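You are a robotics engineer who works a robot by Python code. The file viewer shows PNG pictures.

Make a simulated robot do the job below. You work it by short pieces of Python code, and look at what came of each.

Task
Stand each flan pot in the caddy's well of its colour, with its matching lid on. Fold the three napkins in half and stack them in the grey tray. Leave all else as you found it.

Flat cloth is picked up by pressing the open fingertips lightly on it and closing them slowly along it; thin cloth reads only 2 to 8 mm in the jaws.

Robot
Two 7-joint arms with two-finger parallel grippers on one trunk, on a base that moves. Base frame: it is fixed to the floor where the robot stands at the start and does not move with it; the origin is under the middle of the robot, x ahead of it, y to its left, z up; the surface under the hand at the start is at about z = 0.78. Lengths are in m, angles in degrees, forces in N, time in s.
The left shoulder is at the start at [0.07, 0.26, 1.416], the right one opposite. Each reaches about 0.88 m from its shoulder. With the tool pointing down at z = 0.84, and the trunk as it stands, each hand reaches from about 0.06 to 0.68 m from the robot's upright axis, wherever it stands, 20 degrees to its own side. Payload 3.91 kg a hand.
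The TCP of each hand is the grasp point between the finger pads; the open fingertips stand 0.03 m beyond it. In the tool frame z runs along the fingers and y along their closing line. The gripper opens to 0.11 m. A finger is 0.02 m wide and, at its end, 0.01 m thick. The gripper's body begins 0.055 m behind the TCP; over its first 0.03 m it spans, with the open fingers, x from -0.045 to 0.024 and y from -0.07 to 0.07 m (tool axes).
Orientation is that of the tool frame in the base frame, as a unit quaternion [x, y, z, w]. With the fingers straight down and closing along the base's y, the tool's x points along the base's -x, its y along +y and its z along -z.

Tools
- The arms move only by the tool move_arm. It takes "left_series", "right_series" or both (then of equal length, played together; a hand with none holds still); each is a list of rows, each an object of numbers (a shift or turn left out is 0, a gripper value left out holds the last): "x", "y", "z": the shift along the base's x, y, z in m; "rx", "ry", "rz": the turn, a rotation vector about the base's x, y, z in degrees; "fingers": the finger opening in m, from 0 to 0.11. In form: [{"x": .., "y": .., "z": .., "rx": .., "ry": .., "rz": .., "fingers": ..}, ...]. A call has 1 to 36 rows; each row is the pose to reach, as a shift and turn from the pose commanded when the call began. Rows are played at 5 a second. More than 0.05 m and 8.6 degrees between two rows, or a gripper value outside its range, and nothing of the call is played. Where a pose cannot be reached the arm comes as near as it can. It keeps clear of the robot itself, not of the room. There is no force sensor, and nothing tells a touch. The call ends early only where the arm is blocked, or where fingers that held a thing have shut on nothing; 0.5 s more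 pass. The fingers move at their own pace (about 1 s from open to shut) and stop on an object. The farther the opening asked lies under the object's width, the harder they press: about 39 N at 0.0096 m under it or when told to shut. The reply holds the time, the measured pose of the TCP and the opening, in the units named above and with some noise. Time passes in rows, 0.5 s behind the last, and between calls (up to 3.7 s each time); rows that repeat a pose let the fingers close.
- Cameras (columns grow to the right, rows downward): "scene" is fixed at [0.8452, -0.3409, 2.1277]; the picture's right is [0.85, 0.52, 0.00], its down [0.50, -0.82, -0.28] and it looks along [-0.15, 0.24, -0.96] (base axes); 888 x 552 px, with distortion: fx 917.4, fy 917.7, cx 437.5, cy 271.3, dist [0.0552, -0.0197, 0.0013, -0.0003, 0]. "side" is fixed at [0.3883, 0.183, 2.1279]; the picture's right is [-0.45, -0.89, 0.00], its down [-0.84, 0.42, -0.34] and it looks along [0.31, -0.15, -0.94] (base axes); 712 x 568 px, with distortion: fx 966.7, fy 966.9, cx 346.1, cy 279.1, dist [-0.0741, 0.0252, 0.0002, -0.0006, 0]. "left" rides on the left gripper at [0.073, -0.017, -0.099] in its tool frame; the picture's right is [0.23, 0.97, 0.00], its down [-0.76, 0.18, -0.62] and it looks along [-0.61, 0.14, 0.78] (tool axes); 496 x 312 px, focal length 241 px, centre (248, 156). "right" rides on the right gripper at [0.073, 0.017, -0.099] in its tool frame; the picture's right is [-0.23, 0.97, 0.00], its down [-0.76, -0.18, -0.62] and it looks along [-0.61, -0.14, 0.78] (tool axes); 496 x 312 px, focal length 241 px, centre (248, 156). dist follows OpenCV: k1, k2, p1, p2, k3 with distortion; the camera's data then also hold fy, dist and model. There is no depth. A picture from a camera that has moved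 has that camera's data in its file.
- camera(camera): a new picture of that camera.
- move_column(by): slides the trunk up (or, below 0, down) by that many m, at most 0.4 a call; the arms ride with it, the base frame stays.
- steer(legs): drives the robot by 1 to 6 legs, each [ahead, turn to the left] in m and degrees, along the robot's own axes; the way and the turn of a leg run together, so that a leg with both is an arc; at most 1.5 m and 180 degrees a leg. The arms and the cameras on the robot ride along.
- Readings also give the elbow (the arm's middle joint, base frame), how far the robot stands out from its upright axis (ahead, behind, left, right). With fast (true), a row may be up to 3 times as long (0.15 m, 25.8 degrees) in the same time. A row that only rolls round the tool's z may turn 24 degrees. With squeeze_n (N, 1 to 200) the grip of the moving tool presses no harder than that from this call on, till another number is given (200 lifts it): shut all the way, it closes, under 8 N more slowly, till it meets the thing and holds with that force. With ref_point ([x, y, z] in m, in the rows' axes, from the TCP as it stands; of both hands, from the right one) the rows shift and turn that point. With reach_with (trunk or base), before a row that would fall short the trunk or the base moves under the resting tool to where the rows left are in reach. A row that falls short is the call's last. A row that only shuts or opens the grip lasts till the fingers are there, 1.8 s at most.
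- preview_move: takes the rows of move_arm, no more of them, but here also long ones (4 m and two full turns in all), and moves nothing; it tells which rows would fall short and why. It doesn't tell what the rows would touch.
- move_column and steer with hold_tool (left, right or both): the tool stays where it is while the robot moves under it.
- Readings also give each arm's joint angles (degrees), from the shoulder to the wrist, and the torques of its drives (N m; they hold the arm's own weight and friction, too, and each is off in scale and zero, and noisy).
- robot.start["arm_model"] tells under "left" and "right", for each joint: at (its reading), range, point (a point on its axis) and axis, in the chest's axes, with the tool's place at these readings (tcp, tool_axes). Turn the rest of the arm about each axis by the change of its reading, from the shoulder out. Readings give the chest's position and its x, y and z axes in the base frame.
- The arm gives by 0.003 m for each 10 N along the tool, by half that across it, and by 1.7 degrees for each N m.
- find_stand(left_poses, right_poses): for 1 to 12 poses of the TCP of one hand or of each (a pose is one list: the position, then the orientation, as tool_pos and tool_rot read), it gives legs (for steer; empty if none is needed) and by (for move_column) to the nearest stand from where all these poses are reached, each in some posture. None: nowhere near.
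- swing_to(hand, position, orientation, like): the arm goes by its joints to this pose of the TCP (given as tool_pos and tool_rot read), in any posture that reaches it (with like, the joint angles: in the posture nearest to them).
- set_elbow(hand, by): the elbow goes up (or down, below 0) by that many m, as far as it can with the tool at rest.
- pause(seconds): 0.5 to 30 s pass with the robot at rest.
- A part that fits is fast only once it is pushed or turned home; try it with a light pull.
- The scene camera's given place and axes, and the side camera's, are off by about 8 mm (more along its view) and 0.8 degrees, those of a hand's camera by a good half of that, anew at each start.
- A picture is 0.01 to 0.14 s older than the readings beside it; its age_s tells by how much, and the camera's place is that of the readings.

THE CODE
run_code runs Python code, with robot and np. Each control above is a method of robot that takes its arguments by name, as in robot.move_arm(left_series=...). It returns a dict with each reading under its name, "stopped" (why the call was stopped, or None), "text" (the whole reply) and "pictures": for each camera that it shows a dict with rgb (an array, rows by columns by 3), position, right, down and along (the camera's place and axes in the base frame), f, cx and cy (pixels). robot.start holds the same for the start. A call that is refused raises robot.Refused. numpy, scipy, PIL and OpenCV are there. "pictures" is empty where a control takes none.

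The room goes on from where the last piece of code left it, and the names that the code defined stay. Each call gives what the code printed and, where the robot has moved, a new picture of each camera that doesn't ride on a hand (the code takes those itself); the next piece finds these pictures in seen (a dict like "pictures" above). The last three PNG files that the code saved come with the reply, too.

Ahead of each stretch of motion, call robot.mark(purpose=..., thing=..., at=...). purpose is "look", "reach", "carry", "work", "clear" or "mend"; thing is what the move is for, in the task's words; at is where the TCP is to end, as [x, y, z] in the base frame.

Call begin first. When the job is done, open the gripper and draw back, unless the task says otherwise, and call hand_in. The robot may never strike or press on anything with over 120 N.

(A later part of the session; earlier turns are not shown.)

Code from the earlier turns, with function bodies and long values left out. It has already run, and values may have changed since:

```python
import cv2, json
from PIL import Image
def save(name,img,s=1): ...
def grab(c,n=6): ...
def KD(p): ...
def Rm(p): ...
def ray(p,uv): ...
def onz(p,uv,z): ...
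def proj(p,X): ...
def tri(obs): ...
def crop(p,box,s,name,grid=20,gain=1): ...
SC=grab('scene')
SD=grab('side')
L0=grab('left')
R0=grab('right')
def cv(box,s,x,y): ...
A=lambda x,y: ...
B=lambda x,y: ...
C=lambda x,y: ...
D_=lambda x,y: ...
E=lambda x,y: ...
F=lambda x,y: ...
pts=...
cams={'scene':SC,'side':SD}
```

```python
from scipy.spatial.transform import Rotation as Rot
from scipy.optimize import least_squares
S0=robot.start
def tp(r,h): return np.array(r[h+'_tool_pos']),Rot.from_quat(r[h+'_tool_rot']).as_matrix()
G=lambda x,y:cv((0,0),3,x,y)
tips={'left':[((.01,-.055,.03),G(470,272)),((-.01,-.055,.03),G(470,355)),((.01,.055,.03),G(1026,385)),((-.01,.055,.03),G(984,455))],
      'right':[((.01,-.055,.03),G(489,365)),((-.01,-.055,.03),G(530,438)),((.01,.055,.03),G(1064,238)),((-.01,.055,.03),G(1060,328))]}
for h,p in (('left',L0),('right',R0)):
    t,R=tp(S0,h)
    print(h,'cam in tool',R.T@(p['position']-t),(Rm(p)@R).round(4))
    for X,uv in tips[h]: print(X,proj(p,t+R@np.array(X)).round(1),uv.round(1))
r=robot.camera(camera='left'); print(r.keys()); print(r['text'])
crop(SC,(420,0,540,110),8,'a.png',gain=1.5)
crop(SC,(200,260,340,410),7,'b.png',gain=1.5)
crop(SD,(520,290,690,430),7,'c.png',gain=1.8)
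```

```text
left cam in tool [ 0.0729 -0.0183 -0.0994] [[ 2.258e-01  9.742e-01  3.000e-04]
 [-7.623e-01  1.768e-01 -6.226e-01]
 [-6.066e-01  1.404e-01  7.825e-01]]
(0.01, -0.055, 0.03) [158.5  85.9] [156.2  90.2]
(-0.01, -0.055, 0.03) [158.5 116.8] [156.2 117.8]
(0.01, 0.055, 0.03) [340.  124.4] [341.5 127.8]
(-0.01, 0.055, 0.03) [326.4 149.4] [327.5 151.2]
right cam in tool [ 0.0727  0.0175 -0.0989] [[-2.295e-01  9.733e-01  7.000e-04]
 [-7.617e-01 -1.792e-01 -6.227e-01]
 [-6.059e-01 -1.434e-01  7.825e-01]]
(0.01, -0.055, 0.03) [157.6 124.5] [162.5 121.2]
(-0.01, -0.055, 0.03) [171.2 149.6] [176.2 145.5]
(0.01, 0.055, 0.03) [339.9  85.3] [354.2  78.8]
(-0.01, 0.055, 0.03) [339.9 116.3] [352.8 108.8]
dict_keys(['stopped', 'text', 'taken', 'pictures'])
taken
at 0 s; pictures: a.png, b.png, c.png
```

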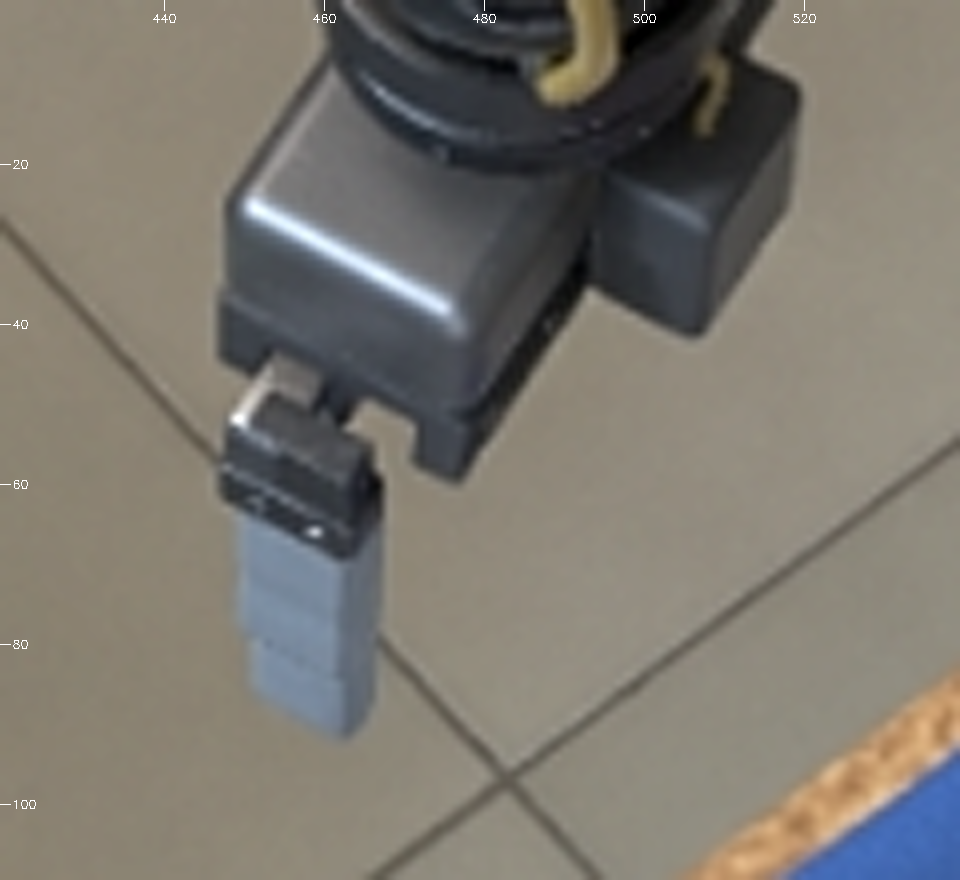

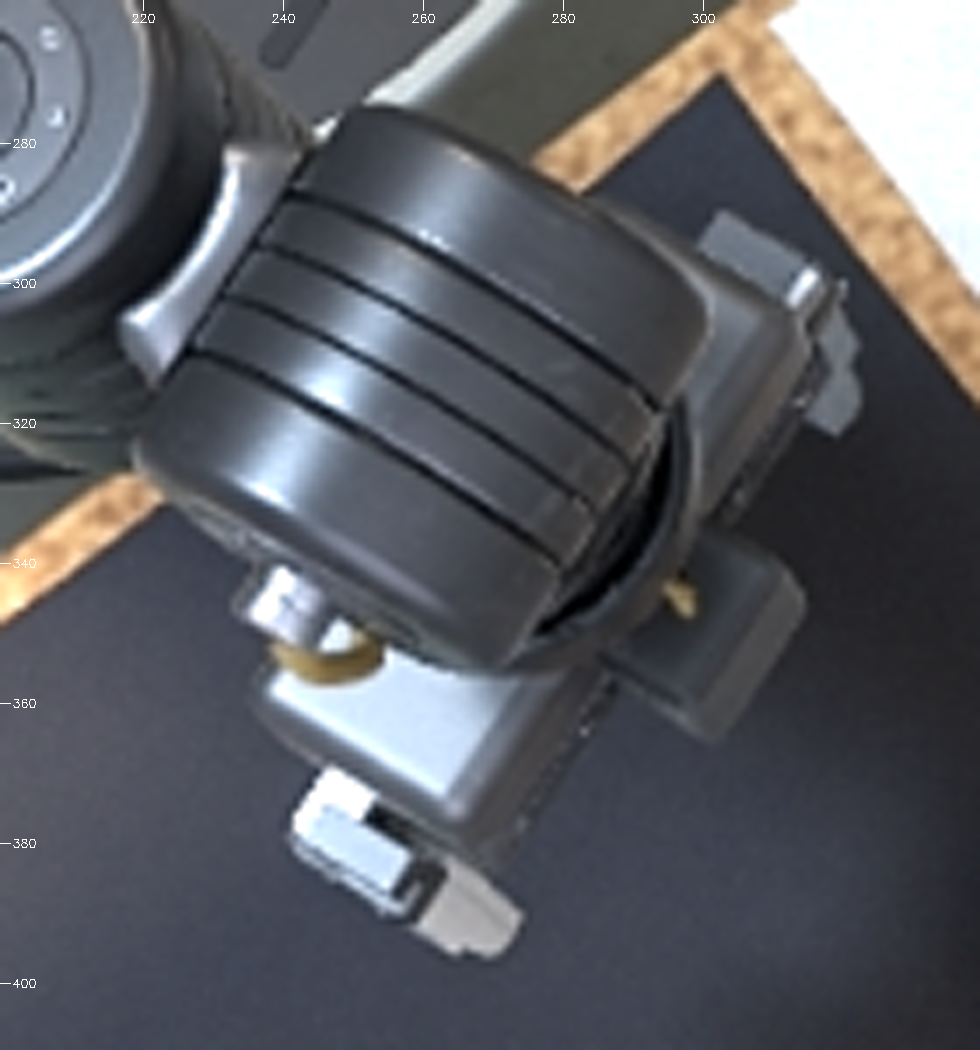

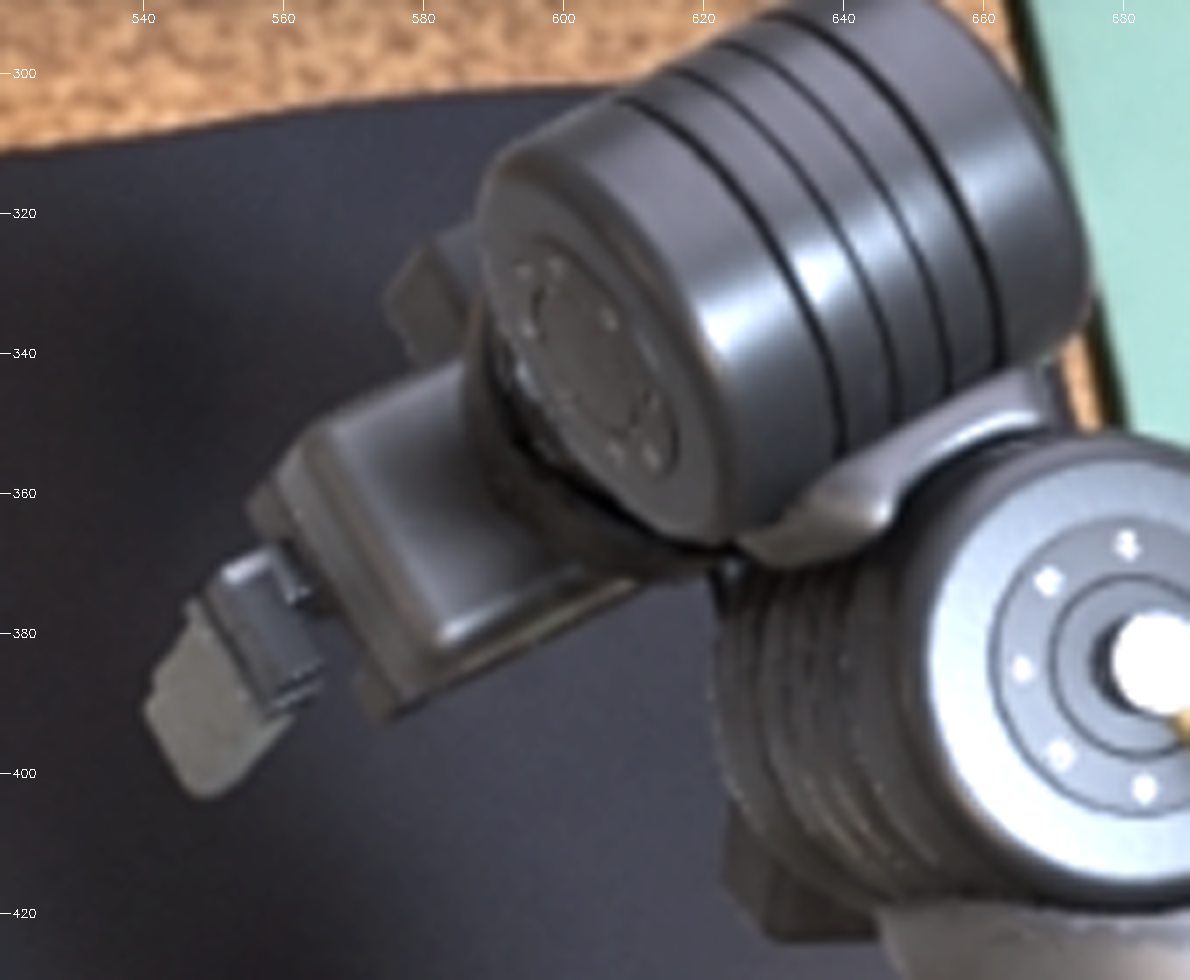

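```python
NOM={'left':dict(t=np.array([.0729,-.0175,-.0991]),R=np.array([[.2276,.9738,0],[-.762,.178,-.6226],[-.6063,.1418,.7825]])),
     'right':dict(t=np.array([.0729,.0175,-.0991]),R=np.array([[-.2276,.9738,0],[-.762,-.178,-.6226],[-.6063,-.1418,.7825]]))}
for h in NOM: NOM[h]['R']=Rot.from_matrix(NOM[h]['R']).as_matrix()
for c,p in (('scene',SC),('side',SD)): NOM[c]=dict(t=np.array(p['position']),R=Rot.from_matrix(Rm(p)).as_matrix(),K=KD(p))
for h in ('left','right'): NOM[h]['K']=KD(L0)
CAL={c:np.zeros(6) for c in NOM}
def mkcam(c,pose=None,cal=None):
    d=(cal or CAL)[c]; n=NOM[c]
    t=n['t']+d[:3]; R=Rot.from_rotvec(d[3:]).as_matrix()@n['R']
    if c in('left','right') and pose is not None:
        t=pose[0]+pose[1]@t; R=R@pose[1].T
    K,D=n['K']
    return dict(position=t,right=R[0],down=R[1],along=R[2],f=K[0,0],fy=K[1,1],cx=K[0,2],cy=K[1,2],dist=D)
def fproj(p,X):
    c=(np.atleast_2d(X)-p['position'])@Rm(p).T; x=c[:,0]/c[:,2]; y=c[:,1]/c[:,2]
    k1,k2,p1,p2,k3=p['dist']; r2=x*x+y*y; f=1+k1*r2+k2*r2*r2
    xd=x*f+2*p1*x*y+p2*(r2+2*x*x); yd=y*f+p1*(r2+2*y*y)+2*p2*x*y
    return np.c_[p['f']*xd+p['cx'],p['fy']*yd+p['cy']]
# observations: (point, cam, pose, uv, sigma)
OBS=[]
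for k,v in pts.items():
    for c in v: OBS.append((k,c,None,v[c],0.8 if k=='sill' else 0.35))
pl,pr=tp(S0,'left'),tp(S0,'right')
OBS+=[('bl_nr','left',pl,G(502,57),.7),('wh_nl','left',pl,G(465,38),.7),('bl_nl','left',pl,G(964,360),.7),('bl_nl','scene',None,F(1057,60),.5),
      ('tab_nl','left',pl,G(985,345),1.5),('tab_nl','scene',None,F(1053,45),1.),
      ('bk_fl','right',pr,G(922,514),.6),('wh_fr','right',pr,G(955,513),.6),('bk_fr','right',pr,G(321,461),.6),('bk_fr','scene',None,F(310,1144),.5),
      ('bk_nr','scene',None,F(67,802),.5)]
def grp(k):
    if k[:3] in('bl_','wh_','bk_'): return 'nap'
    if k[:3] in('cad','wel'): return 'cad'
    if k[:3] in('lid','pot','kno'): return k[:3]
    return k
TOOLOBS=[] # (cam,pose of that hand or None,fn(geom)->tool point,uv,sigma)
for h in tips:
    for X,uv in tips[h]: TOOLOBS.append((h,None,(lambda g,X=X:np.array([np.sign(X[0])*g[0],np.sign(X[1])*g[1],g[2]])),uv,1.0))
for h,uvs in (('left',[(243,637),(524,674),(1099,749),(1300,774)]),('right',[(234,765),(449,736),(1076,647),(1387,603)])):
    for i,uv in enumerate(uvs): TOOLOBS.append((h,None,(lambda g,i=i:np.array([g[3],[-g[5],-g[6],g[6],g[5]][i],g[4]])),G(*uv),0.7))
TOOLOBS+=[('scene',pl,lambda g:np.array([0,-.064,.03]),cv((420,0),8,297,715),1.2),
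          ('scene',pr,lambda g:np.array([-.009,-.06,.03]),cv((200,260),7,508,940),1.2),
          ('scene',pr,lambda g:np.array([-.009,.06,.03]),cv((200,260),7,852,420),1.2),
          ('side',pr,lambda g:np.array([0,.064,.03]),cv((520,290),7,167,750),1.2)]
g0=np.array([.0095,.055,.03,.024,-.062,.045,.022]); gs=np.array([.001,.0005,.0007,.002,.01,.02,.02])
PT={}
def BA(extra=None,verbose=True):
    global CAL,PT,GEO,ZG
    names=sorted({o[0] for o in OBS}); groups=sorted({grp(k) for k in names}); cs=['scene','side','left','right']
    for k in names:
        if k not in PT:
            ob=[(mkcam(o[1],o[2]),o[3]) for o in OBS if o[0]==k]
            PT[k]=tri(ob)[0] if len(ob)>1 else onz(*ob[0],0.785)
    x0=np.r_[np.concatenate([CAL[c] for c in cs]),g0,np.concatenate([PT[k][:2] for k in names]),[np.mean([PT[k][2] for k in names if grp(k)==g]) for g in groups]]
    def unpack(x):
        cal={c:x[6*i:6*i+6] for i,c in enumerate(cs)}; g=x[24:31]; xy=x[31:31+2*len(names)].reshape(-1,2); z=dict(zip(groups,x[31+2*len(names):]))
        return cal,g,{k:np.r_[xy[i],z[grp(k)]] for i,k in enumerate(names)},z
    def res(x):
        cal,g,P,z=unpack(x); out=[]; cache={}
        def cam(c,pose):
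            key=(c,id(pose))
            if key not in cache: cache[key]=mkcam(c,pose,cal)
            return cache[key]
        for k,c,pose,uv,s in OBS: out.append((fproj(cam(c,pose),P[k])[0]-uv)/s)
        for c,pose,fn,uv,s in TOOLOBS:
            X=fn(g); X=X if pose is None else pose[0]+pose[1]@X
            out.append((fproj(cam(c,None),X)[0]-uv)/s)
        for c in cs:
            s=1 if c in('scene','side') else .55
            out+= [cal[c][:3]/(.007*s),cal[c][3:]/(np.radians(.6)*s)]
        out.append((g-g0)/gs)
        if 'tab_nl' in z: out.append([(z['nap']-z['tab_nl']-.002)/.001])
        if extra: out+=extra(cal,P,z,cam)
        return np.concatenate(out)
    s=least_squares(res,x0,x_scale=0.01,loss='soft_l1',f_scale=2)
    CAL,GEO,PT,ZG=unpack(s.x)
    cov=np.linalg.pinv(s.jac.T@s.jac); sd=np.sqrt(np.diag(cov))
    if verbose:
        print('cost',s.cost,len(s.fun))
        for c in cs: print(c,(CAL[c][:3]*1000).round(1),np.degrees(CAL[c][3:]).round(2))
        print('geo',GEO.round(4)); print({k:round(v,4) for k,v in ZG.items()},'sd z',sd[-len(groups):].round(4),'sd xy',sd[31:35].round(4))
        rr=s.fun[:2*(len(OBS)+len(TOOLOBS))].reshape(-1,2)
        for i,o in enumerate(OBS+TOOLOBS):
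            if np.abs(rr[i]).max()>1.8: print('big',i,o[0],o[1] if i<len(OBS) else '',rr[i].round(1))
BA()
d=(PT['cad_fl']-PT['cad_nl']); print(np.degrees(np.arctan2(d[1],d[0])))
d=(PT['bl_nl']-PT['bk_nr']); print(np.degrees(np.arctan2(d[1],d[0]))-90)
for k in PT: print(k,PT[k].round(4))
```

```text
cost 18.774509412199258 210
scene [-2.6  2.   2.2] [ 0.16  0.34 -0.37]
side [-3.  -0.2 -1.1] [0.   0.43 0.16]
left [ 0.2 -1.3  1. ] [-0.13 -0.12 -0.29]
right [-2.8 -6.1  2.8] [ 0.37  0.12 -0.32]
geo [ 0.0093  0.0555  0.0297  0.0231 -0.0639  0.0451  0.0247]
{'cad': np.float64(0.8071), 'kno': np.float64(0.8049), 'lid': np.float64(0.7874), 'nap': np.float64(0.7789), 'pot': np.float64(0.8339), 'sill': np.float64(1.0213), 'tab_nl': np.float64(0.7768)} sd z [0.0017 0.0018 0.0018 0.0015 0.0018 0.0031 0.0018] sd xy [0.001  0.0007 0.001  0.0012]
-19.79966928541678
-20.060969486586657
bk_fl [ 0.6868 -0.2012  0.7789]
bk_fr [ 0.6    -0.4346  0.7789]
bk_nl [ 0.453  -0.1134  0.7789]
bk_nr [ 0.3657 -0.3465  0.7789]
bl_fl [0.866  0.295  0.7789]
bl_fr [0.7793 0.0618 0.7789]
bl_nl [0.632  0.3827 0.7789]
bl_nr [0.5457 0.1491 0.7789]
cad_fl [ 0.9706 -0.055   0.8071]
cad_nl [0.8018 0.0058 0.8071]
cad_nr [ 0.7444 -0.1544  0.8071]
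knob_b [0.8651 0.1082 0.8049]
knob_g [0.9304 0.2404 0.8049]
knob_r [0.89   0.1769 0.8049]
knob_y [0.8402 0.0394 0.8049]
lid_b [0.8649 0.108  0.7874]
lid_g [0.9303 0.2404 0.7874]
lid_r [0.8897 0.1767 0.7874]
lid_y [0.8402 0.0393 0.7874]
pot_b [0.9806 0.1422 0.8339]
pot_g [0.9407 0.0031 0.8339]
pot_r [0.9655 0.0717 0.8339]
pot_y [1.0198 0.2088 0.8339]
sill [ 0.8654 -0.2218  1.0213]
tab_nl [0.6238 0.3917 0.7768]
well_b [ 0.8019 -0.1293  0.8071]
well_g [ 0.8304 -0.0502  0.8071]
well_r [ 0.9131 -0.0801  0.8071]
well_y [ 0.8846 -0.1591  0.8071]
wh_fl [0.7763 0.0466 0.7789]
wh_fr [ 0.6899 -0.1868  0.7789]
wh_nl [0.5421 0.1349 0.7789]
wh_nr [ 0.4559 -0.0986  0.7789]
at 0 s; pictures: none, as the robot has not moved
```

```python
YAW=-20.0
RT=Rot.from_euler('z',YAW,degrees=True).as_matrix()
toT=lambda X:np.array(X)@RT
frT=lambda X:np.array(X)@RT.T
def withcal(p,c,pose=None):
    q=mkcam(c,pose); q['rgb']=p['rgb']; return q
sc,sd=withcal(SC,'scene'),withcal(SD,'side')
for k in PT: print(k,toT(PT[k]).round(4))
def ortho(p,z,box,res=0.001):
    v0,v1,u0,u1=box
    vs=np.arange(v1,v0,-res); us=np.arange(u1,u0,-res)
    V,U=np.meshgrid(vs,us,indexing='ij'); X=frT(np.c_[V.ravel(),U.ravel(),np.full(V.size,z)])
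    uv=fproj(p,X).astype(np.float32).reshape(V.shape+(2,))
    behind=((X-p['position'])@p['along']).reshape(V.shape)<0.01
    im=cv2.remap(p['rgb'],uv[...,0],uv[...,1],cv2.INTER_CUBIC); im[behind]=0
    return im
def gridT(im,box,res,step=0.05):
    v0,v1,u0,u1=box; im=im.copy(); ov=im.copy()
    for v in np.arange(np.ceil(v0/step)*step,v1,step):
        Y=int(round((v1-v)/res)); cv2.line(ov,(0,Y),(im.shape[1],Y),(255,255,0),1); cv2.putText(im,'%.2f'%v,(2,Y-2),0,.4,(255,255,255),1)
    for u in np.arange(np.ceil(u0/step)*step,u1,step):
        X=int(round((u1-u)/res)); cv2.line(ov,(X,0),(X,im.shape[0]),(255,255,0),1); cv2.putText(im,'%.2f'%u,(X+2,12),0,.4,(255,255,255),1)
    return cv2.addWeighted(im,.75,ov,.25,0)
box=(.40,1.0,-.28,.64)
Image.fromarray(gridT(ortho(sd,.777,box,.0006),box,.0006)).save('a.png')
Image.fromarray(gridT(ortho(sc,.777,box,.0006),box,.0006)).save('b.png')
print('sill bottom',toT(tri([(sd,np.array([938,277])/2.),(sc,C(412,805))])[0]))
for nm,a,b in (('tray nl',F(757,868),D_(607,548)),('tray nr',F(356,1200),D_(1381,462))): print(nm,toT(tri([(sc,a),(sd,b)])[0]),tri([(sc,a),(sd,b)])[1])
```

```text
bk_fl [0.7142 0.0458 0.7789]
bk_fr [ 0.7125 -0.2032  0.7789]
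bk_nl [0.4645 0.0484 0.7789]
bk_nr [ 0.4622 -0.2005  0.7789]
bl_fl [0.7129 0.5734 0.7789]
bl_fr [0.7111 0.3246 0.7789]
bl_nl [0.463  0.5758 0.7789]
bl_nr [0.4618 0.3268 0.7789]
cad_fl [0.9309 0.2803 0.8071]
cad_nl [0.7515 0.2797 0.8071]
cad_nr [0.7523 0.1095 0.8071]
knob_b [0.7759 0.3975 0.8049]
knob_g [0.7921 0.5441 0.8049]
knob_r [0.7758 0.4707 0.8049]
knob_y [0.7761 0.3244 0.8049]
lid_b [0.7758 0.3973 0.7874]
lid_g [0.792  0.5441 0.7874]
lid_r [0.7756 0.4704 0.7874]
lid_y [0.7761 0.3243 0.7874]
pot_b [0.8728 0.469  0.8339]
pot_g [0.8829 0.3247 0.8339]
pot_r [0.8828 0.3977 0.8339]
pot_y [0.8869 0.545  0.8339]
sill [0.8891 0.0876 1.0213]
tab_nl [0.4522 0.5814 0.7768]
well_b [0.7978 0.1528 0.8071]
well_g [0.7975 0.2369 0.8071]
well_r [0.8854 0.2371 0.8071]
well_y [0.8856 0.1531 0.8071]
wh_fl [0.7136 0.3093 0.7789]
wh_fr [0.7121 0.0604 0.7789]
wh_nl [0.4633 0.3122 0.7789]
wh_nr [0.4622 0.0633 0.7789]
sill bottom [0.88748779 0.08677351 1.00611222]
tray nl [0.75367846 0.09187514 0.80085798] [array([ 1. , -0.2]), array([1. , 0.4])]
tray nr [ 0.75600516 -0.19764562  0.80032842] [array([ 0.4, -0.1]), array([0.4, 0.1])]
at 0 s; pictures: a.png, b.png
```

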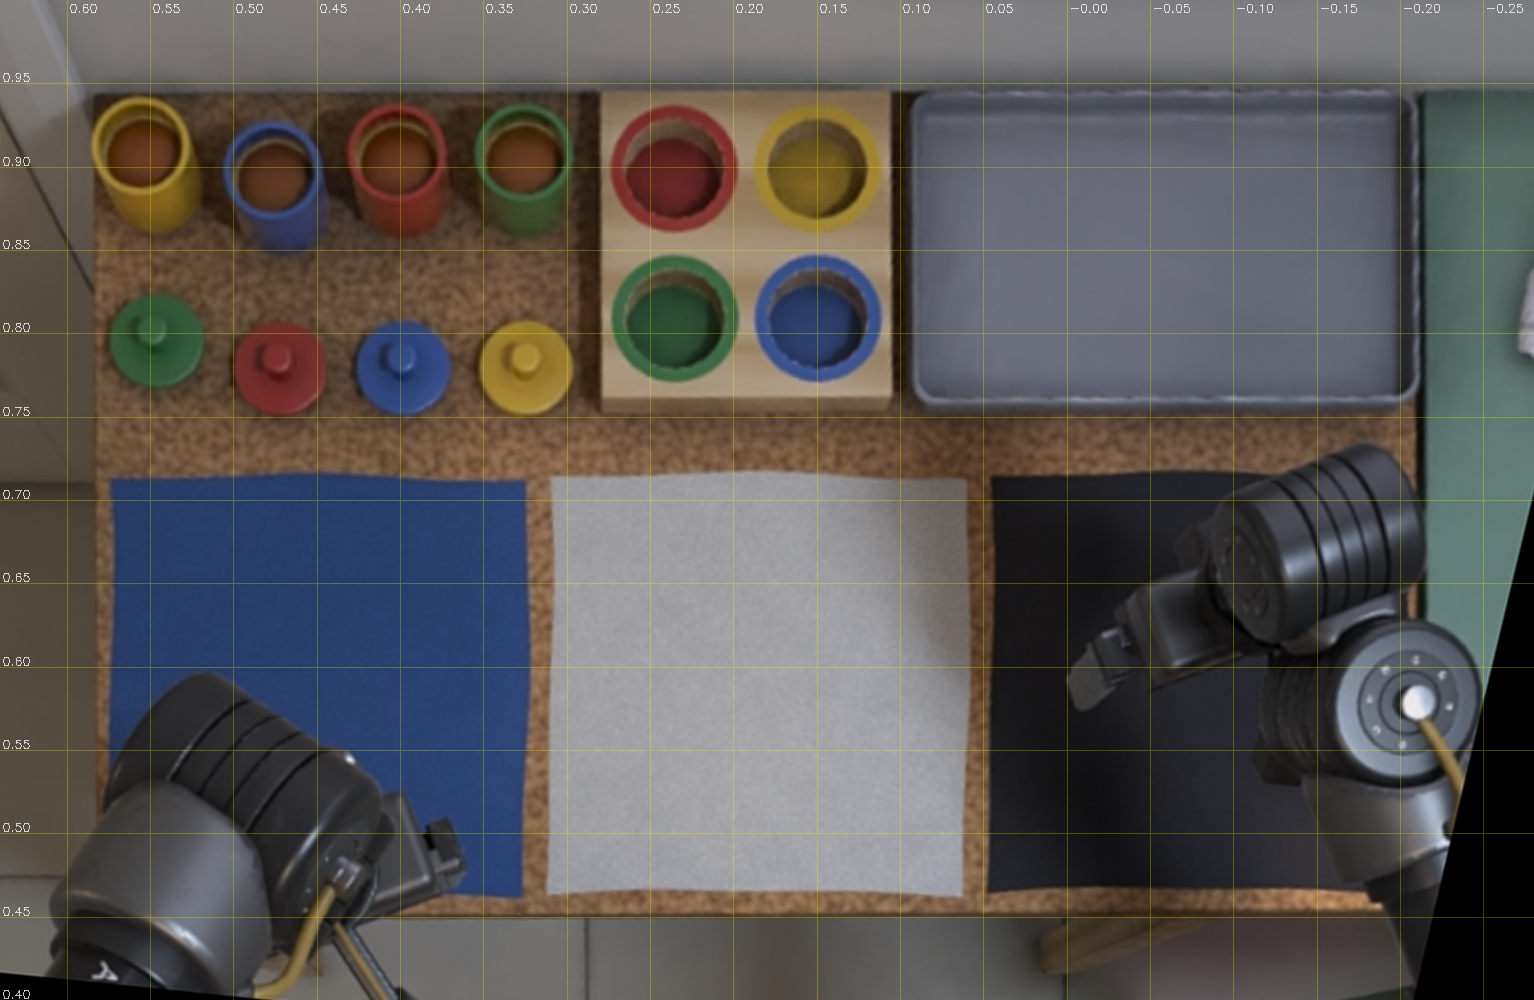

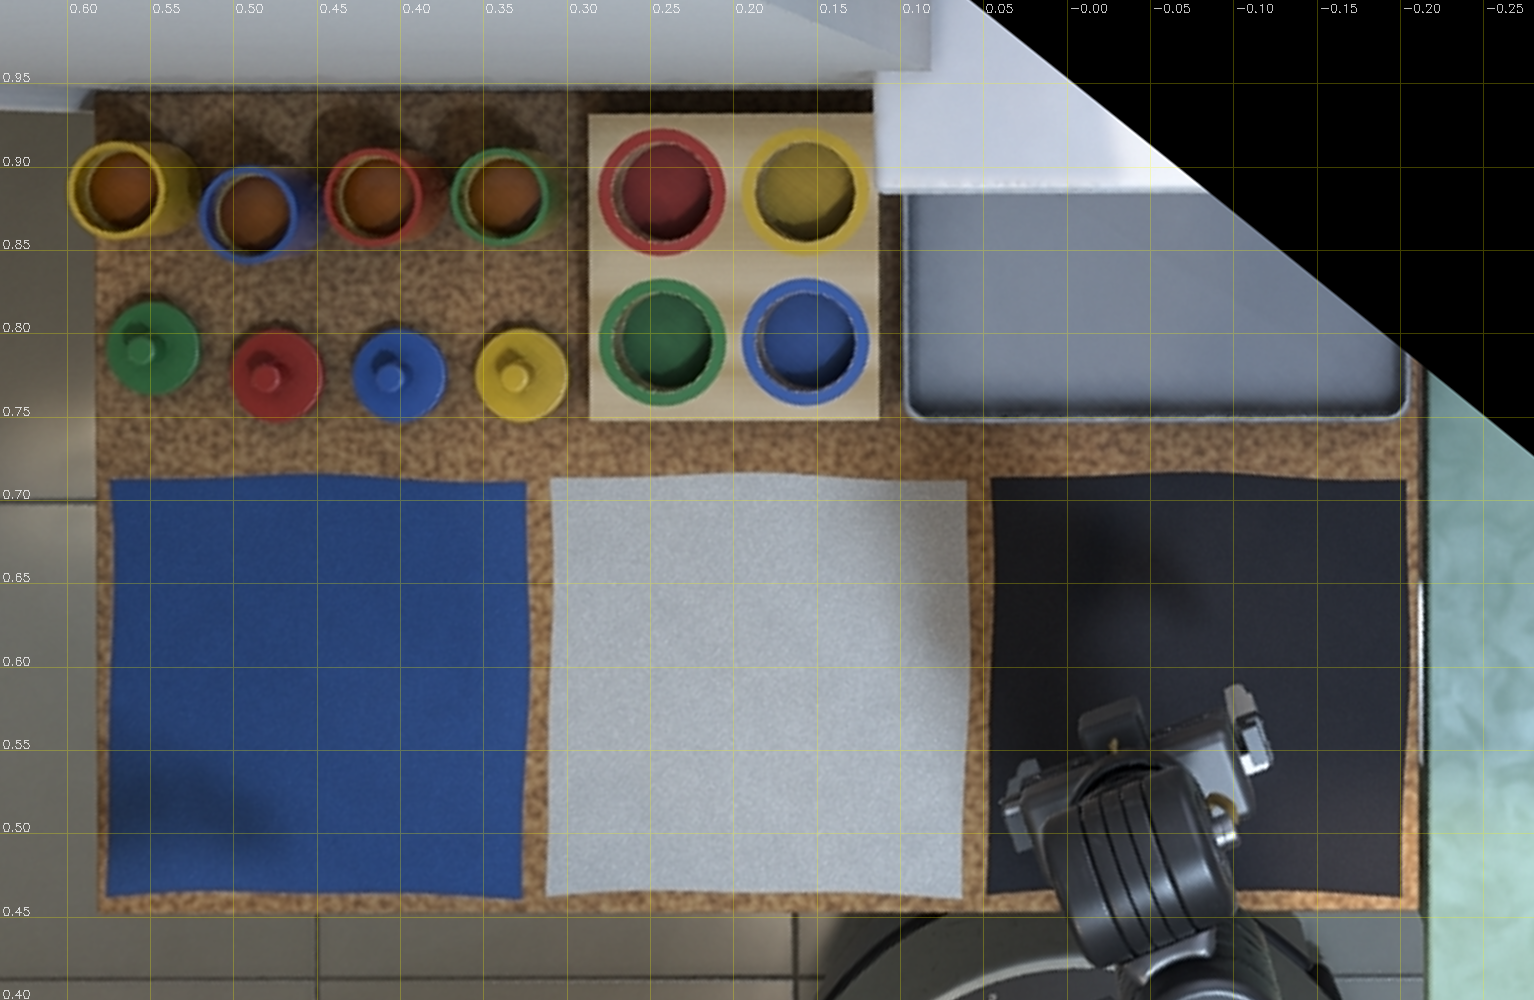

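```python
AM=S0['arm_model']
def rodr(a,t):
    K=np.array([[0,-a[2],a[1]],[a[2],0,-a[0]],[-a[1],a[0],0]]); return np.eye(3)+np.sin(t)*K+(1-np.cos(t))*K@K
MD={h:dict(at=np.array(AM[h]['at']),rng=np.array(AM[h]['range']),p=np.array(AM[h]['point']),a=np.array([np.array(a)/np.linalg.norm(a) for a in AM[h]['axis']]),tcp=np.array(AM[h]['tcp']),R=Rot.from_matrix(np.array(AM[h]['tool_axes']).T).as_matrix()) for h in AM}
def fk(h,q):
    m=MD[h]; R=np.eye(3); t=np.zeros(3); P=[];Ax=[]
    for i in range(7):
        P.append(R@m['p'][i]+t); Ax.append(R@m['a'][i])
        Ri=rodr(m['a'][i],np.radians(q[i]-m['at'][i])); ti=m['p'][i]-Ri@m['p'][i]
        t=R@ti+t; R=R@Ri
    return R@m['tcp']+t,R@m['R'],np.array(P),np.array(Ax)
def ik(h,p,R,q0,it=80,margin=4,null=0.0):
    m=MD[h]; q=np.array(q0,float); lo,hi=m['rng'][:,0]+margin,m['rng'][:,1]-margin
    for k in range(it):
        t,Rr,P,Ax=fk(h,q); e=np.r_[p-t,0.25*Rot.from_matrix(R@Rr.T).as_rotvec()]
        if np.linalg.norm(e)<2e-4 and k>0: break
        J=np.r_[np.cross(Ax,t-P).T,0.25*Ax.T]; free=np.ones(7,bool)
        for _ in range(3):
            Jf=J*free; dq=np.degrees(Jf.T@np.linalg.solve(Jf@Jf.T+1e-4*np.eye(6),e))
            bad=((q<=lo)&(dq<0))|((q>=hi)&(dq>0))
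            if not (bad&free).any(): break
            free&=~bad
        s=np.abs(dq).max(); dq*=min(1,15/(s+1e-9)); q=np.clip(q+dq,lo,hi)
    return q,np.linalg.norm(e)
def Rz(a): return Rot.from_euler('z',a,degrees=True).as_matrix()
RD=np.diag([-1.,1,-1])
def toolR(yaw,tilt,roll=0):
    # table frame: yaw of the lean direction (fingers point that way), tilt from vertical, roll about the tool z
    return Rz(yaw)@Rot.from_euler('y',-tilt,degrees=True).as_matrix()@RD@Rz(roll)
def toChest(st,p,R):
    Rb=Rz(st[2]); return Rb.T@(np.array(p)-[st[0],st[1],st[3]]),Rb.T@R
print(toolR(0,25)[:,2])
for nm,p,uv,z in (('green bar',sd,(600,545),0.03),('green bar',sd,(602,560),0.03),('green bar2',sd,(711,510),0.03),('leg r',sd,(556,515),0),('leg l',sd,(228,553),0),('green top corner',sc,(116,322),.78),('green top corner',sc,(116,322),.83),('green top2',sc,(0,405),.78),('green e',sc,(281,550),.78)):
    print(nm,toT(onz(p,np.array(uv),z)).round(3))
l0=withcal(L0,'left',pl); print('leg l from hand',toT(onz(l0,G(787,66),0)).round(3))
# radii
def edgefit(p,c0,z,r0,dr=.003,angs=None,sign=None,nrm=None,chan=None):
    # sub-pixel edge points near a horizontal circle (base frame), then a circle fit at height z
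    angs=np.radians(np.arange(0,360,5) if angs is None else angs); rs=np.linspace(r0-dr,r0+dr,41); im=p['rgb'].astype(np.float32); c=np.array(c0[:2],float)
    for it in range(2):
        E_=[]
        for a in angs:
            d=np.array([np.cos(a),np.sin(a)]); X=np.c_[c+rs[:,None]*d,np.full(len(rs),z)]; uv=fproj(p,X).astype(np.float32)
            if uv.min()<1 or uv[:,0].max()>im.shape[1]-2 or uv[:,1].max()>im.shape[0]-2: continue
            s=np.stack([ndi.map_coordinates(im[...,k],[uv[:,1],uv[:,0]],order=3,prefilter=False) for k in range(3)],1)
            s=s if chan is None else chan(s)[:,None]
            g=np.gradient(s,axis=0); g=np.linalg.norm(g,axis=1) if sign is None else sign*g[:,0]
            i=np.argmax(g)
            if 1<i<len(rs)-2:
                w=np.clip(g-0.6*g[i],0,None); w[np.abs(np.arange(len(rs))-i)>10]=0; E_.append(np.r_[c+(w@rs/w.sum())*d,g[i]])
        E_=np.array(E_); s=least_squares(lambda x:(np.linalg.norm(E_[:,:2]-x[:2],axis=1)-x[2])*1000,np.r_[c,r0],loss='cauchy',f_scale=.3,x_scale=.001); c=s.x[:2]
    return np.r_[c,z],s.x[2],np.median(np.abs(s.fun)),E_[np.abs(s.fun)<.8,:2]
import scipy.ndimage as ndi
for k,r0 in [('well_'+c,r) for r in(.0365,.0295) for c in 'gbry']+[('pot_'+c,r) for r in (.0275,.0225) for c in 'gbry']+[('lid_'+c,.027) for c in 'gbry']:
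    o=[edgefit(p,PT[k],PT[k][2],r0,.0025) for p in (sc,sd)]
    print(k,[(toT(a[0]).round(4)[:2].tolist(),round(a[1],4),round(a[2],2),len(a[3])) for a in o])
```

```text
[ 0.42261826  0.         -0.90630779]
green bar [ 0.411 -0.236  0.03 ]
green bar [ 0.38  -0.235  0.03 ]
green bar2 [ 0.454 -0.489  0.03 ]
leg r [ 0.487 -0.161  0.   ]
leg l [0.485 0.55  0.   ]
green top corner [ 0.354 -0.217  0.78 ]
green top corner [ 0.375 -0.211  0.83 ]
green top2 [ 0.353 -0.415  0.78 ]
green e [ 0.775 -0.218  0.78 ]
leg l from hand [0.485 0.528 0.   ]
well_g [([0.7973, 0.2367], np.float64(0.0374), np.float64(0.1), 72), ([0.7977, 0.2367], np.float64(0.0372), np.float64(0.07), 72)]
well_b [([0.7975, 0.1527], np.float64(0.0373), np.float64(0.07), 72), ([0.7979, 0.1528], np.float64(0.0372), np.float64(0.07), 72)]
well_r [([0.8853, 0.237], np.float64(0.0373), np.float64(0.06), 72), ([0.8855, 0.2371], np.float64(0.0372), np.float64(0.08), 72)]
well_y [([0.8855, 0.153], np.float64(0.0374), np.float64(0.09), 72), ([0.8857, 0.1532], np.float64(0.0372), np.float64(0.12), 72)]
well_g [([0.7973, 0.2366], np.float64(0.0288), np.float64(0.2), 65), ([0.7972, 0.2365], np.float64(0.0286), np.float64(0.16), 66)]
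well_b [([0.7975, 0.1526], np.float64(0.0289), np.float64(0.16), 70), ([0.7977, 0.1528], np.float64(0.0287), np.float64(0.2), 69)]
well_r [([0.8851, 0.2368], np.float64(0.0288), np.float64(0.26), 59), ([0.886, 0.238], np.float64(0.0294), np.float64(0.37), 58)]
well_y [([0.8855, 0.1529], np.float64(0.0293), np.float64(0.17), 71), ([0.8856, 0.1533], np.float64(0.0291), np.float64(0.09), 72)]
pot_g [([0.8831, 0.3249], np.float64(0.028), np.float64(0.09), 35), ([0.883, 0.3249], np.float64(0.0282), np.float64(0.14), 38)]
pot_b [([0.8729, 0.4694], np.float64(0.0281), np.float64(0.13), 33), ([0.8727, 0.4693], np.float64(0.0284), np.float64(0.09), 36)]
pot_r [([0.8829, 0.3978], np.float64(0.0281), np.float64(0.12), 40), ([0.8828, 0.3978], np.float64(0.0282), np.float64(0.09), 39)]
pot_y [([0.887, 0.5452], np.float64(0.028), np.float64(0.07), 31), ([0.8868, 0.5452], np.float64(0.0282), np.float64(0.1), 51)]
pot_g [([0.8824, 0.3229], np.float64(0.0226), np.float64(0.36), 43), ([0.883, 0.3249], np.float64(0.024), np.float64(0.09), 63)]
pot_b [([0.8729, 0.4694], np.float64(0.0241), np.float64(0.11), 61), ([0.8728, 0.4694], np.float64(0.0239), np.float64(0.08), 65)]
pot_r [([0.883, 0.3978], np.float64(0.0243), np.float64(0.1), 54), ([0.8827, 0.3978], np.float64(0.0241), np.float64(0.1), 59)]
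pot_y [([0.8869, 0.5452], np.float64(0.0242), np.float64(0.09), 64), ([0.8868, 0.5454], np.float64(0.024), np.float64(0.08), 68)]
lid_g [([0.792, 0.5441], np.float64(0.0275), np.float64(0.18), 69), ([0.7922, 0.5442], np.float64(0.0276), np.float64(0.16), 69)]
lid_b [([0.7758, 0.3974], np.float64(0.0275), np.float64(0.09), 72), ([0.776, 0.3973], np.float64(0.0277), np.float64(0.12), 72)]
lid_r [([0.7757, 0.4704], np.float64(0.0275), np.float64(0.13), 70), ([0.7758, 0.4705], np.float64(0.0276), np.float64(0.18), 69)]
lid_y [([0.7761, 0.3244], np.float64(0.0276), np.float64(0.1), 72), ([0.776, 0.3244], np.float64(0.0277), np.float64(0.08), 72)]
at 0 s; pictures: none, as the robot has not moved
```

```python
for c in 'gbry':
    k='pot_'+c
    for p,nm in((sd,'side'),(sc,'scene')):
        d=p['position'][:2]-PT[k][:2]; a0=np.degrees(np.arctan2(d[1],d[0]))
        a=edgefit(p,PT[k],0.778,.0265,.004,angs=a0+np.arange(-60,61,4))
        print(k,nm,'bottom r about top centre',np.median(np.linalg.norm(a[3]-PT[k][:2],axis=1)).round(4))
rng=np.random.default_rng(0)
def best(h,st,p,R,n=14):
    pc,Rc=toChest(st,p,R); m=MD[h]; out=[]
    seeds=[MD['left']['at'],MD['right']['at']]+[np.array([50,30,-50 if h=='left' else 50,70,0,-60,x]) for x in(-90,0,90)]
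    for i in range(n):
        q0=seeds[i] if i<len(seeds) else m['rng'][:,0]+(m['rng'][:,1]-m['rng'][:,0])*rng.uniform(.15,.85,7)
        q,e=ik(h,pc,Rc,q0,it=50)
        if e<1e-3: out.append((np.minimum(q-m['rng'][:,0],m['rng'][:,1]-q).min(),q))
    return max(out,key=lambda a:a[0]) if out else (-1,None)
def tipTCP(tip,R): return np.array(tip)-0.03*R[:,2]
keys=[]
Rp=toolR(-40,25)
for nm,p in (('potY',(.887,.545,.84)),('wellY',(.886,.153,.845)),('wellYup',(.886,.153,.93)),('lidY',(.776,.324,.82))): keys.append((nm,'left',np.array(p),Rp))
for h,s in(('left',1),('right',-1)):
  for roll in(90,-90):
    for nm,tip,tl in (('blue',(.588,.45+.1*s,.778),0),('black',(.588,-.077+.1*s,.778),0),('hang',(.885,-.054+.1*s,.90),45),('lay',(.795,-.054+.1*s,.79),40)):
        R=toolR(0,tl,roll); keys.append((nm+str(roll),h,tipTCP(tip,R),R))
print('roll 90 x axis',toolR(0,0,90)[:,0])
import time
for st in [(.22,.17,0,1.30),(.235,.085,20,1.30)]:
    t0=time.time(); print(st)
    for nm,h,p,R in keys:
        m,q=best(h,st,p,R); print('  ',nm,h,round(m),None if q is None else q.round())
    print(time.time()-t0)
```

```text
pot_g side bottom r about top centre 0.0269
pot_g scene bottom r about top centre 0.0264
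pot_b side bottom r about top centre 0.0263
pot_b scene bottom r about top centre 0.0265
pot_r side bottom r about top centre 0.0265
pot_r scene bottom r about top centre 0.027
pot_y side bottom r about top centre 0.0262
pot_y scene bottom r about top centre 0.0266
roll 90 x axis [-2.22044605e-16  1.00000000e+00  0.00000000e+00]
(0.22, 0.17, 0, 1.3)
   potY left 34 [  75.   37. -113.   55.  -32.   14.   77.]
   wellY left 20 [ 57.  -3. -57.  40. -50. -37.  58.]
   wellYup left 23 [  83.    0. -107.   58.  -48.   -6.  109.]
   lidY left 36 [  71.   29. -111.   90.  -34.  -23.  101.]
   blue90 left 25 [  63.   57. -103.  109.  -59.  -25.   47.]
   black90 left -1 None
   hang90 left 10 [ 55. -13. -73.  57. -17. -71.   0.]
   lay90 left 12 [ 45. -11. -84.  59. -12. -70.   5.]
   blue-90 left 31 [  71.   56. -116.  110.  -53.  -23. -131.]
   black-90 left -1 None
   hang-90 left 9 [  63.  -14.  -82.   52.  -38.  -64. -153.]
   lay-90 left 10 [  52.  -13.  -91.   56.  -31.  -65. -150.]
   blue90 right -1 None
   black90 right 6 [ 81. -17. 133. 112.  49. -24. -89.]
   hang90 right 38 [ 20.  15.   1.  95. -36. -65. 129.]
   lay90 right 18 [  6.  -5.  20.  97. -15. -63.  84.]
   blue-90 right -1 None
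   black-90 right 30 [  72.   51. -117.  111.  -54.  -25.   55.]
   hang-90 right 49 [ 53.  48. -71.  95. -32. -46.  11.]
   lay-90 right 47 [  9.  30. -20.  97. -23. -54. -37.]
1.4573767185211182
(0.235, 0.085, 20, 1.3)
   potY left -1 None
   wellY left -1 None
   wellYup left -1 None
   lidY left 37 [ 66.  14. -95.  68. -45. -13.  76.]
   blue90 left 24 [  72.   39. -108.   88.  -60.  -13.   28.]
   black90 left -1 None
   hang90 left -1 None
   lay90 left 4 [ 41. -19. -86.  56.  -4. -62. -15.]
   blue-90 left 8 [  13.    3.    4.   93.    8. -107.   58.]
   black-90 left -1 None
   hang-90 left -1 None
   lay-90 left 4 [ 42. -19. -87.  56.  -6. -62. 168.]
   blue90 right -1 None
   black90 right 7 [ -21.   -2.   19.  128.   16. -108.   76.]
   hang90 right 19 [  6.  -4.  31. 116. -10. -76.  88.]
   lay90 right 24 [-12.  42. -21. 114.   3. -61. 148.]
   blue-90 right -1 None
   black-90 right 17 [ 38.  65. -86. 127. -64. -42.  71.]
   hang-90 right 28 [  2.  13.  22. 116. -38. -73. -47.]
   lay-90 right 30 [ 37.  63. -95. 114.  11. -63.   9.]
1.8227379322052002
at 0 s; pictures: none, as the robot has not moved
```

```python
def napkeys(v,u,z,tl,half=.1):
    o=[]
    for h,s in(('left',1),('right',-1)):
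        R=toolR(0,tl,90*s); o.append((h,tipTCP((v,u+half*s,z),R),R))
    return o
sets={'pots':[('left',np.array(p),Rp) for p in((.887,.545,.84),(.886,.153,.845),(.886,.153,.92),(.776,.324,.82))],
      'blue':napkeys(.588,.45,.778,0)+napkeys(.588,.45,.93,10),'white':napkeys(.588,.186,.778,0)+napkeys(.588,.186,.93,10),'black':napkeys(.588,-.077,.778,0)+napkeys(.588,-.077,.93,10),
      'tray':napkeys(.885,-.054,.90,45)+napkeys(.795,-.054,.79,40)}
t0=time.time()
for v,u,z in[(.20,.15,1.33),(.20,.20,1.33),(.15,.15,1.25),(.20,.15,1.42)]:
    print((v,u,z))
    for nm,hs in(('pots',(0,15,30)),('blue',(15,25,35,45)),('white',(-15,-8,0,10)),('black',(-40,-30,-20,-12)),('tray',(-25,-15,-8,0))):
        print('  ',nm,{hd:[round(min(best(h,(v,u,hd,z),p,R,7)[0] for h,p,R in sets[nm] if h==hh)) for hh in(['left'] if nm=='pots' else['left','right'])] for hd in hs})
print(time.time()-t0)
```

```text
(0.2, 0.15, 1.33)
   pots {0: [16], 15: [-1], 30: [-1]}
   blue {15: [19, 4], 25: [27, 5], 35: [16, 4], 45: [13, 4]}
   white {-15: [-1, 13], -8: [6, 8], 0: [8, 6], 10: [21, 5]}
   black {-40: [4, 12], -30: [4, 18], -20: [4, 20], -12: [5, 20]}
   tray {-25: [34, 24], -15: [30, 39], -8: [22, 52], 0: [11, 55]}
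(0.2, 0.2, 1.33)
   pots {0: [5], 15: [-1], 30: [-1]}
   blue {15: [20, 5], 25: [19, 9], 35: [16, 4], 45: [11, 4]}
   white {-15: [6, 11], -8: [6, 9], 0: [7, 7], 10: [9, 5]}
   black {-40: [4, 13], -30: [17, 17], -20: [5, 24], -12: [4, 20]}
   tray {-25: [34, 27], -15: [22, 47], -8: [13, 49], 0: [-1, 54]}
(0.15, 0.15, 1.25)
   pots {0: [10], 15: [-1], 30: [-1]}
   blue {15: [18, 5], 25: [21, 4], 35: [17, 4], 45: [7, 5]}
   white {-15: [-1, 11], -8: [7, 7], 0: [7, 6], 10: [13, 13]}
   black {-40: [4, 8], -30: [5, 20], -20: [4, 17], -12: [5, 15]}
   tray {-25: [29, 18], -15: [29, 37], -8: [20, 36], 0: [8, 39]}
(0.2, 0.15, 1.42)
   pots {0: [-1], 15: [-1], 30: [-1]}
   blue {15: [23, 6], 25: [22, 13], 35: [21, 11], 45: [-1, 9]}
   white {-15: [15, 13], -8: [16, 17], 0: [18, 15], 10: [20, 12]}
   black {-40: [7, 13], -30: [9, 21], -20: [11, 24], -12: [10, 25]}
   tray {-25: [35, 16], -15: [22, 34], -8: [12, 47], 0: [-1, 55]}
10.266976833343506
at 0 s; pictures: none, as the robot has not moved
```

```python
def drive_end(legs,x=0,y=0,h=0):
    for a,t in legs:
        tr=np.radians(t); ch=a if abs(t)<1e-6 else 2*a/tr*np.sin(tr/2); d=np.radians(h+t/2)
        x+=ch*np.cos(d); y+=ch*np.sin(d); h+=t
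    return x,y,h
goal=frT([.215,.165,0])
f=lambda x:np.array(drive_end([[.04,x[0]],[x[1],0],[.05,-22-x[0]]])[:2])-goal[:2]
x=least_squares(f,[20,.2]).x; legs=[[.04,float(x[0])],[float(x[1]),0],[.05,float(-22-x[0])]]; print(legs)
LAST={}
def show(r):
    LAST.clear(); LAST.update(r)
    if r.get('stopped'): print('STOPPED',r['stopped'])
    for h in('left','right'):
        t,R=tp(r,h); print(h,'T',toT(t).round(4),'z-axis',(RT.T@R)[:,2].round(3),'w',r[h+'_gripper_width'],'q',r[h+'_joint angles'],'elbow',toT(r[h+'_elbow']).round(2))
    b=r['robot x, y, heading']; print('t',r['t'],'chest',toT(r['chest position']).round(4),'head',round(b[2]-YAW,1))
robot.mark(purpose='reach',thing='green flan pot',at=PT['pot_g'].tolist())
r=robot.steer(legs=legs); show(r); print(r['text'])
```

```text
[[0.04, 23.15272624040172], [0.1857973933302589, 0], [0.05, -45.15272624040172]]
left T [0.7741 0.3906 1.0045] z-axis [ 0.  0. -1.] w 0.11 q [81.1, 29.0, -105.0, 83.5, -70.0, -5.6, 144.6] elbow [0.64 0.56 1.35]
right T [ 0.7382 -0.094   0.9127] z-axis [ 0.  0. -1.] w 0.11 q [19.5, -0.9, -3.1, 82.3, 1.1, -101.9, 2.1] elbow [ 0.43 -0.1   1.07]
t 5.0 chest [0.2146 0.1663 1.4154] head -2.5
t: 5.0
left_tool_pos: [0.861, 0.1023, 1.0045]
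left_tool_rot: [0.195, 0.981, 0.0, 0.0]
left_gripper_width: 0.11
left_joint angles: [81.1, 29.0, -105.0, 83.5, -70.0, -5.6, 144.6]
left_joint torques: [22.54, -0.11, 7.73, -0.91, 0.08, -0.02, 0.24]
left_elbow: [0.796, 0.31, 1.354]
right_tool_pos: [0.6615, -0.3408, 0.9127]
right_tool_rot: [0.195, 0.981, 0.0, 0.0]
right_gripper_width: 0.11
right_joint angles: [19.5, -0.9, -3.1, 82.3, 1.1, -101.9, 2.1]
right_joint torques: [17.53, -0.22, -0.88, 6.81, 0.1, -0.01, 0.0]
right_elbow: [0.37, -0.238, 1.069]
trunk travel left (down, up): [-0.926, 0.014]
robot x, y, heading: [0.2583, 0.0828, -22.5]
stands out: [0.61, 0.28, 0.5, 0.32]
chest position: [0.2585, 0.0829, 1.4154]
chest axes: [[0.9239, -0.3825, -0.0002], [0.3825, 0.9239, -0.0009], [0.0005, 0.0007, 1.0]]
at 5 s; pictures: scene, side
```

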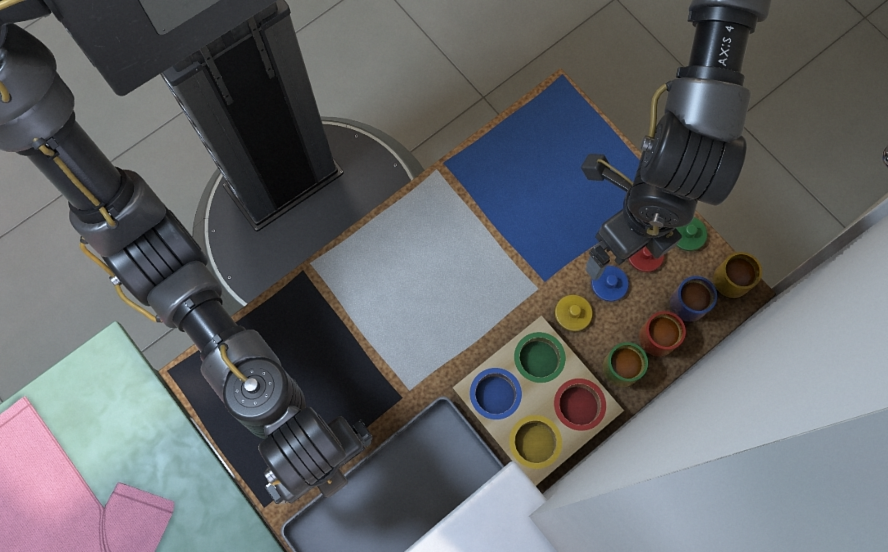

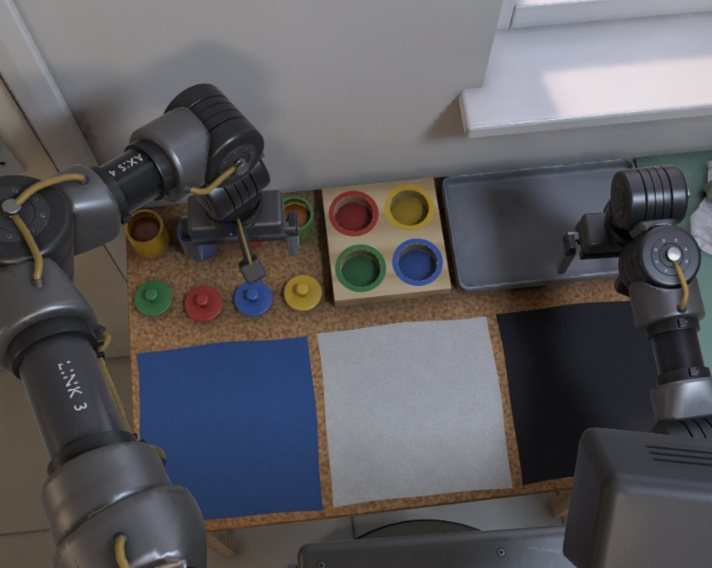

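```python
def tdata(p,h):
    # tool pose recovered from the camera data of a picture, via the told mount
    Rt=Rot.from_matrix(Rm(p)).as_matrix().T@NOM[h]['R']; return np.array(p['position'])-Rt@NOM[h]['t'],Rt
def hand(h,n=6):
    ims=[];ts=[];Rs=[]
    for i in range(n):
        p=robot.camera(camera=h)['pictures'][h]; ims.append(p['rgb'].astype(np.float32)); t,R=tdata(p,h); ts.append(t); Rs.append(R)
    pose=(np.mean(ts,0),Rot.from_matrix(Rs).mean().as_matrix())
    q=mkcam(h,pose); q['rgb']=np.clip(np.mean(ims,0),0,255).astype(np.uint8); q['pose']=pose; q['h']=h; q['sd']=np.std(ts,0)
    return q
L1=hand('left');R1=hand('right')
for q in(L1,R1):
    t,R=tp(LAST,q['h']); print(q['pose'][0]-t,np.degrees(Rot.from_matrix(q['pose'][1]@R.T).as_rotvec()),q['sd'])
def overlay(p,name,s=3,box=None,circ=(),pts_=(),gain=1.15):
    H,W=p['rgb'].shape[:2]; x0,y0,x1,y1=box or(0,0,W,H)
    im=cv2.resize(np.clip(p['rgb'][y0:y1,x0:x1]*float(gain),0,255).astype(np.uint8),None,fx=s,fy=s,interpolation=cv2.INTER_CUBIC)
    def dot(X,r,col):
        X=np.atleast_2d(X); ok=(X-p['position'])@p['along']>.02
        for uv in fproj(p,X)[ok]:
            if np.abs(uv).max()<3000: cv2.circle(im,(int(((uv[0]-x0+.5)*s-.5)*16),int(((uv[1]-y0+.5)*s-.5)*16)),r*16,col,-1,cv2.LINE_AA,4)
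    a=np.radians(np.arange(0,360,12))
    for c,r in circ: dot(np.array(c)+r*np.c_[np.cos(a),np.sin(a),0*a],1,(255,255,255))
    for X in pts_: dot(X,2,(255,0,255))
    Image.fromarray(im).save(name)
def allcirc(): return [(PT['well_'+c],.0372) for c in'gbry']+[(PT['pot_'+c],.028) for c in'gbry']+[(PT['lid_'+c],.0275) for c in'gbry']+[(PT['knob_'+c],.0075) for c in 'gbry']
corn=[PT[k] for k in PT if grp(k)=='nap' or k[:3]=='cad']
overlay(L1,'a.png',circ=allcirc(),pts_=corn); overlay(R1,'b.png',circ=allcirc(),pts_=corn)
```

```text
[ 0.00012089 -0.00093507  0.00020443] [-0.05377334  0.00515991 -0.10188237] [1.11022302e-16 0.00000000e+00 0.00000000e+00]
[-5.89707345e-05 -1.54988586e-04 -1.84558639e-04] [-0.05846137  0.02799328 -0.09850624] [0.00000000e+00 0.00000000e+00 1.11022302e-16]
at 5 s; pictures: a.png, b.png
```

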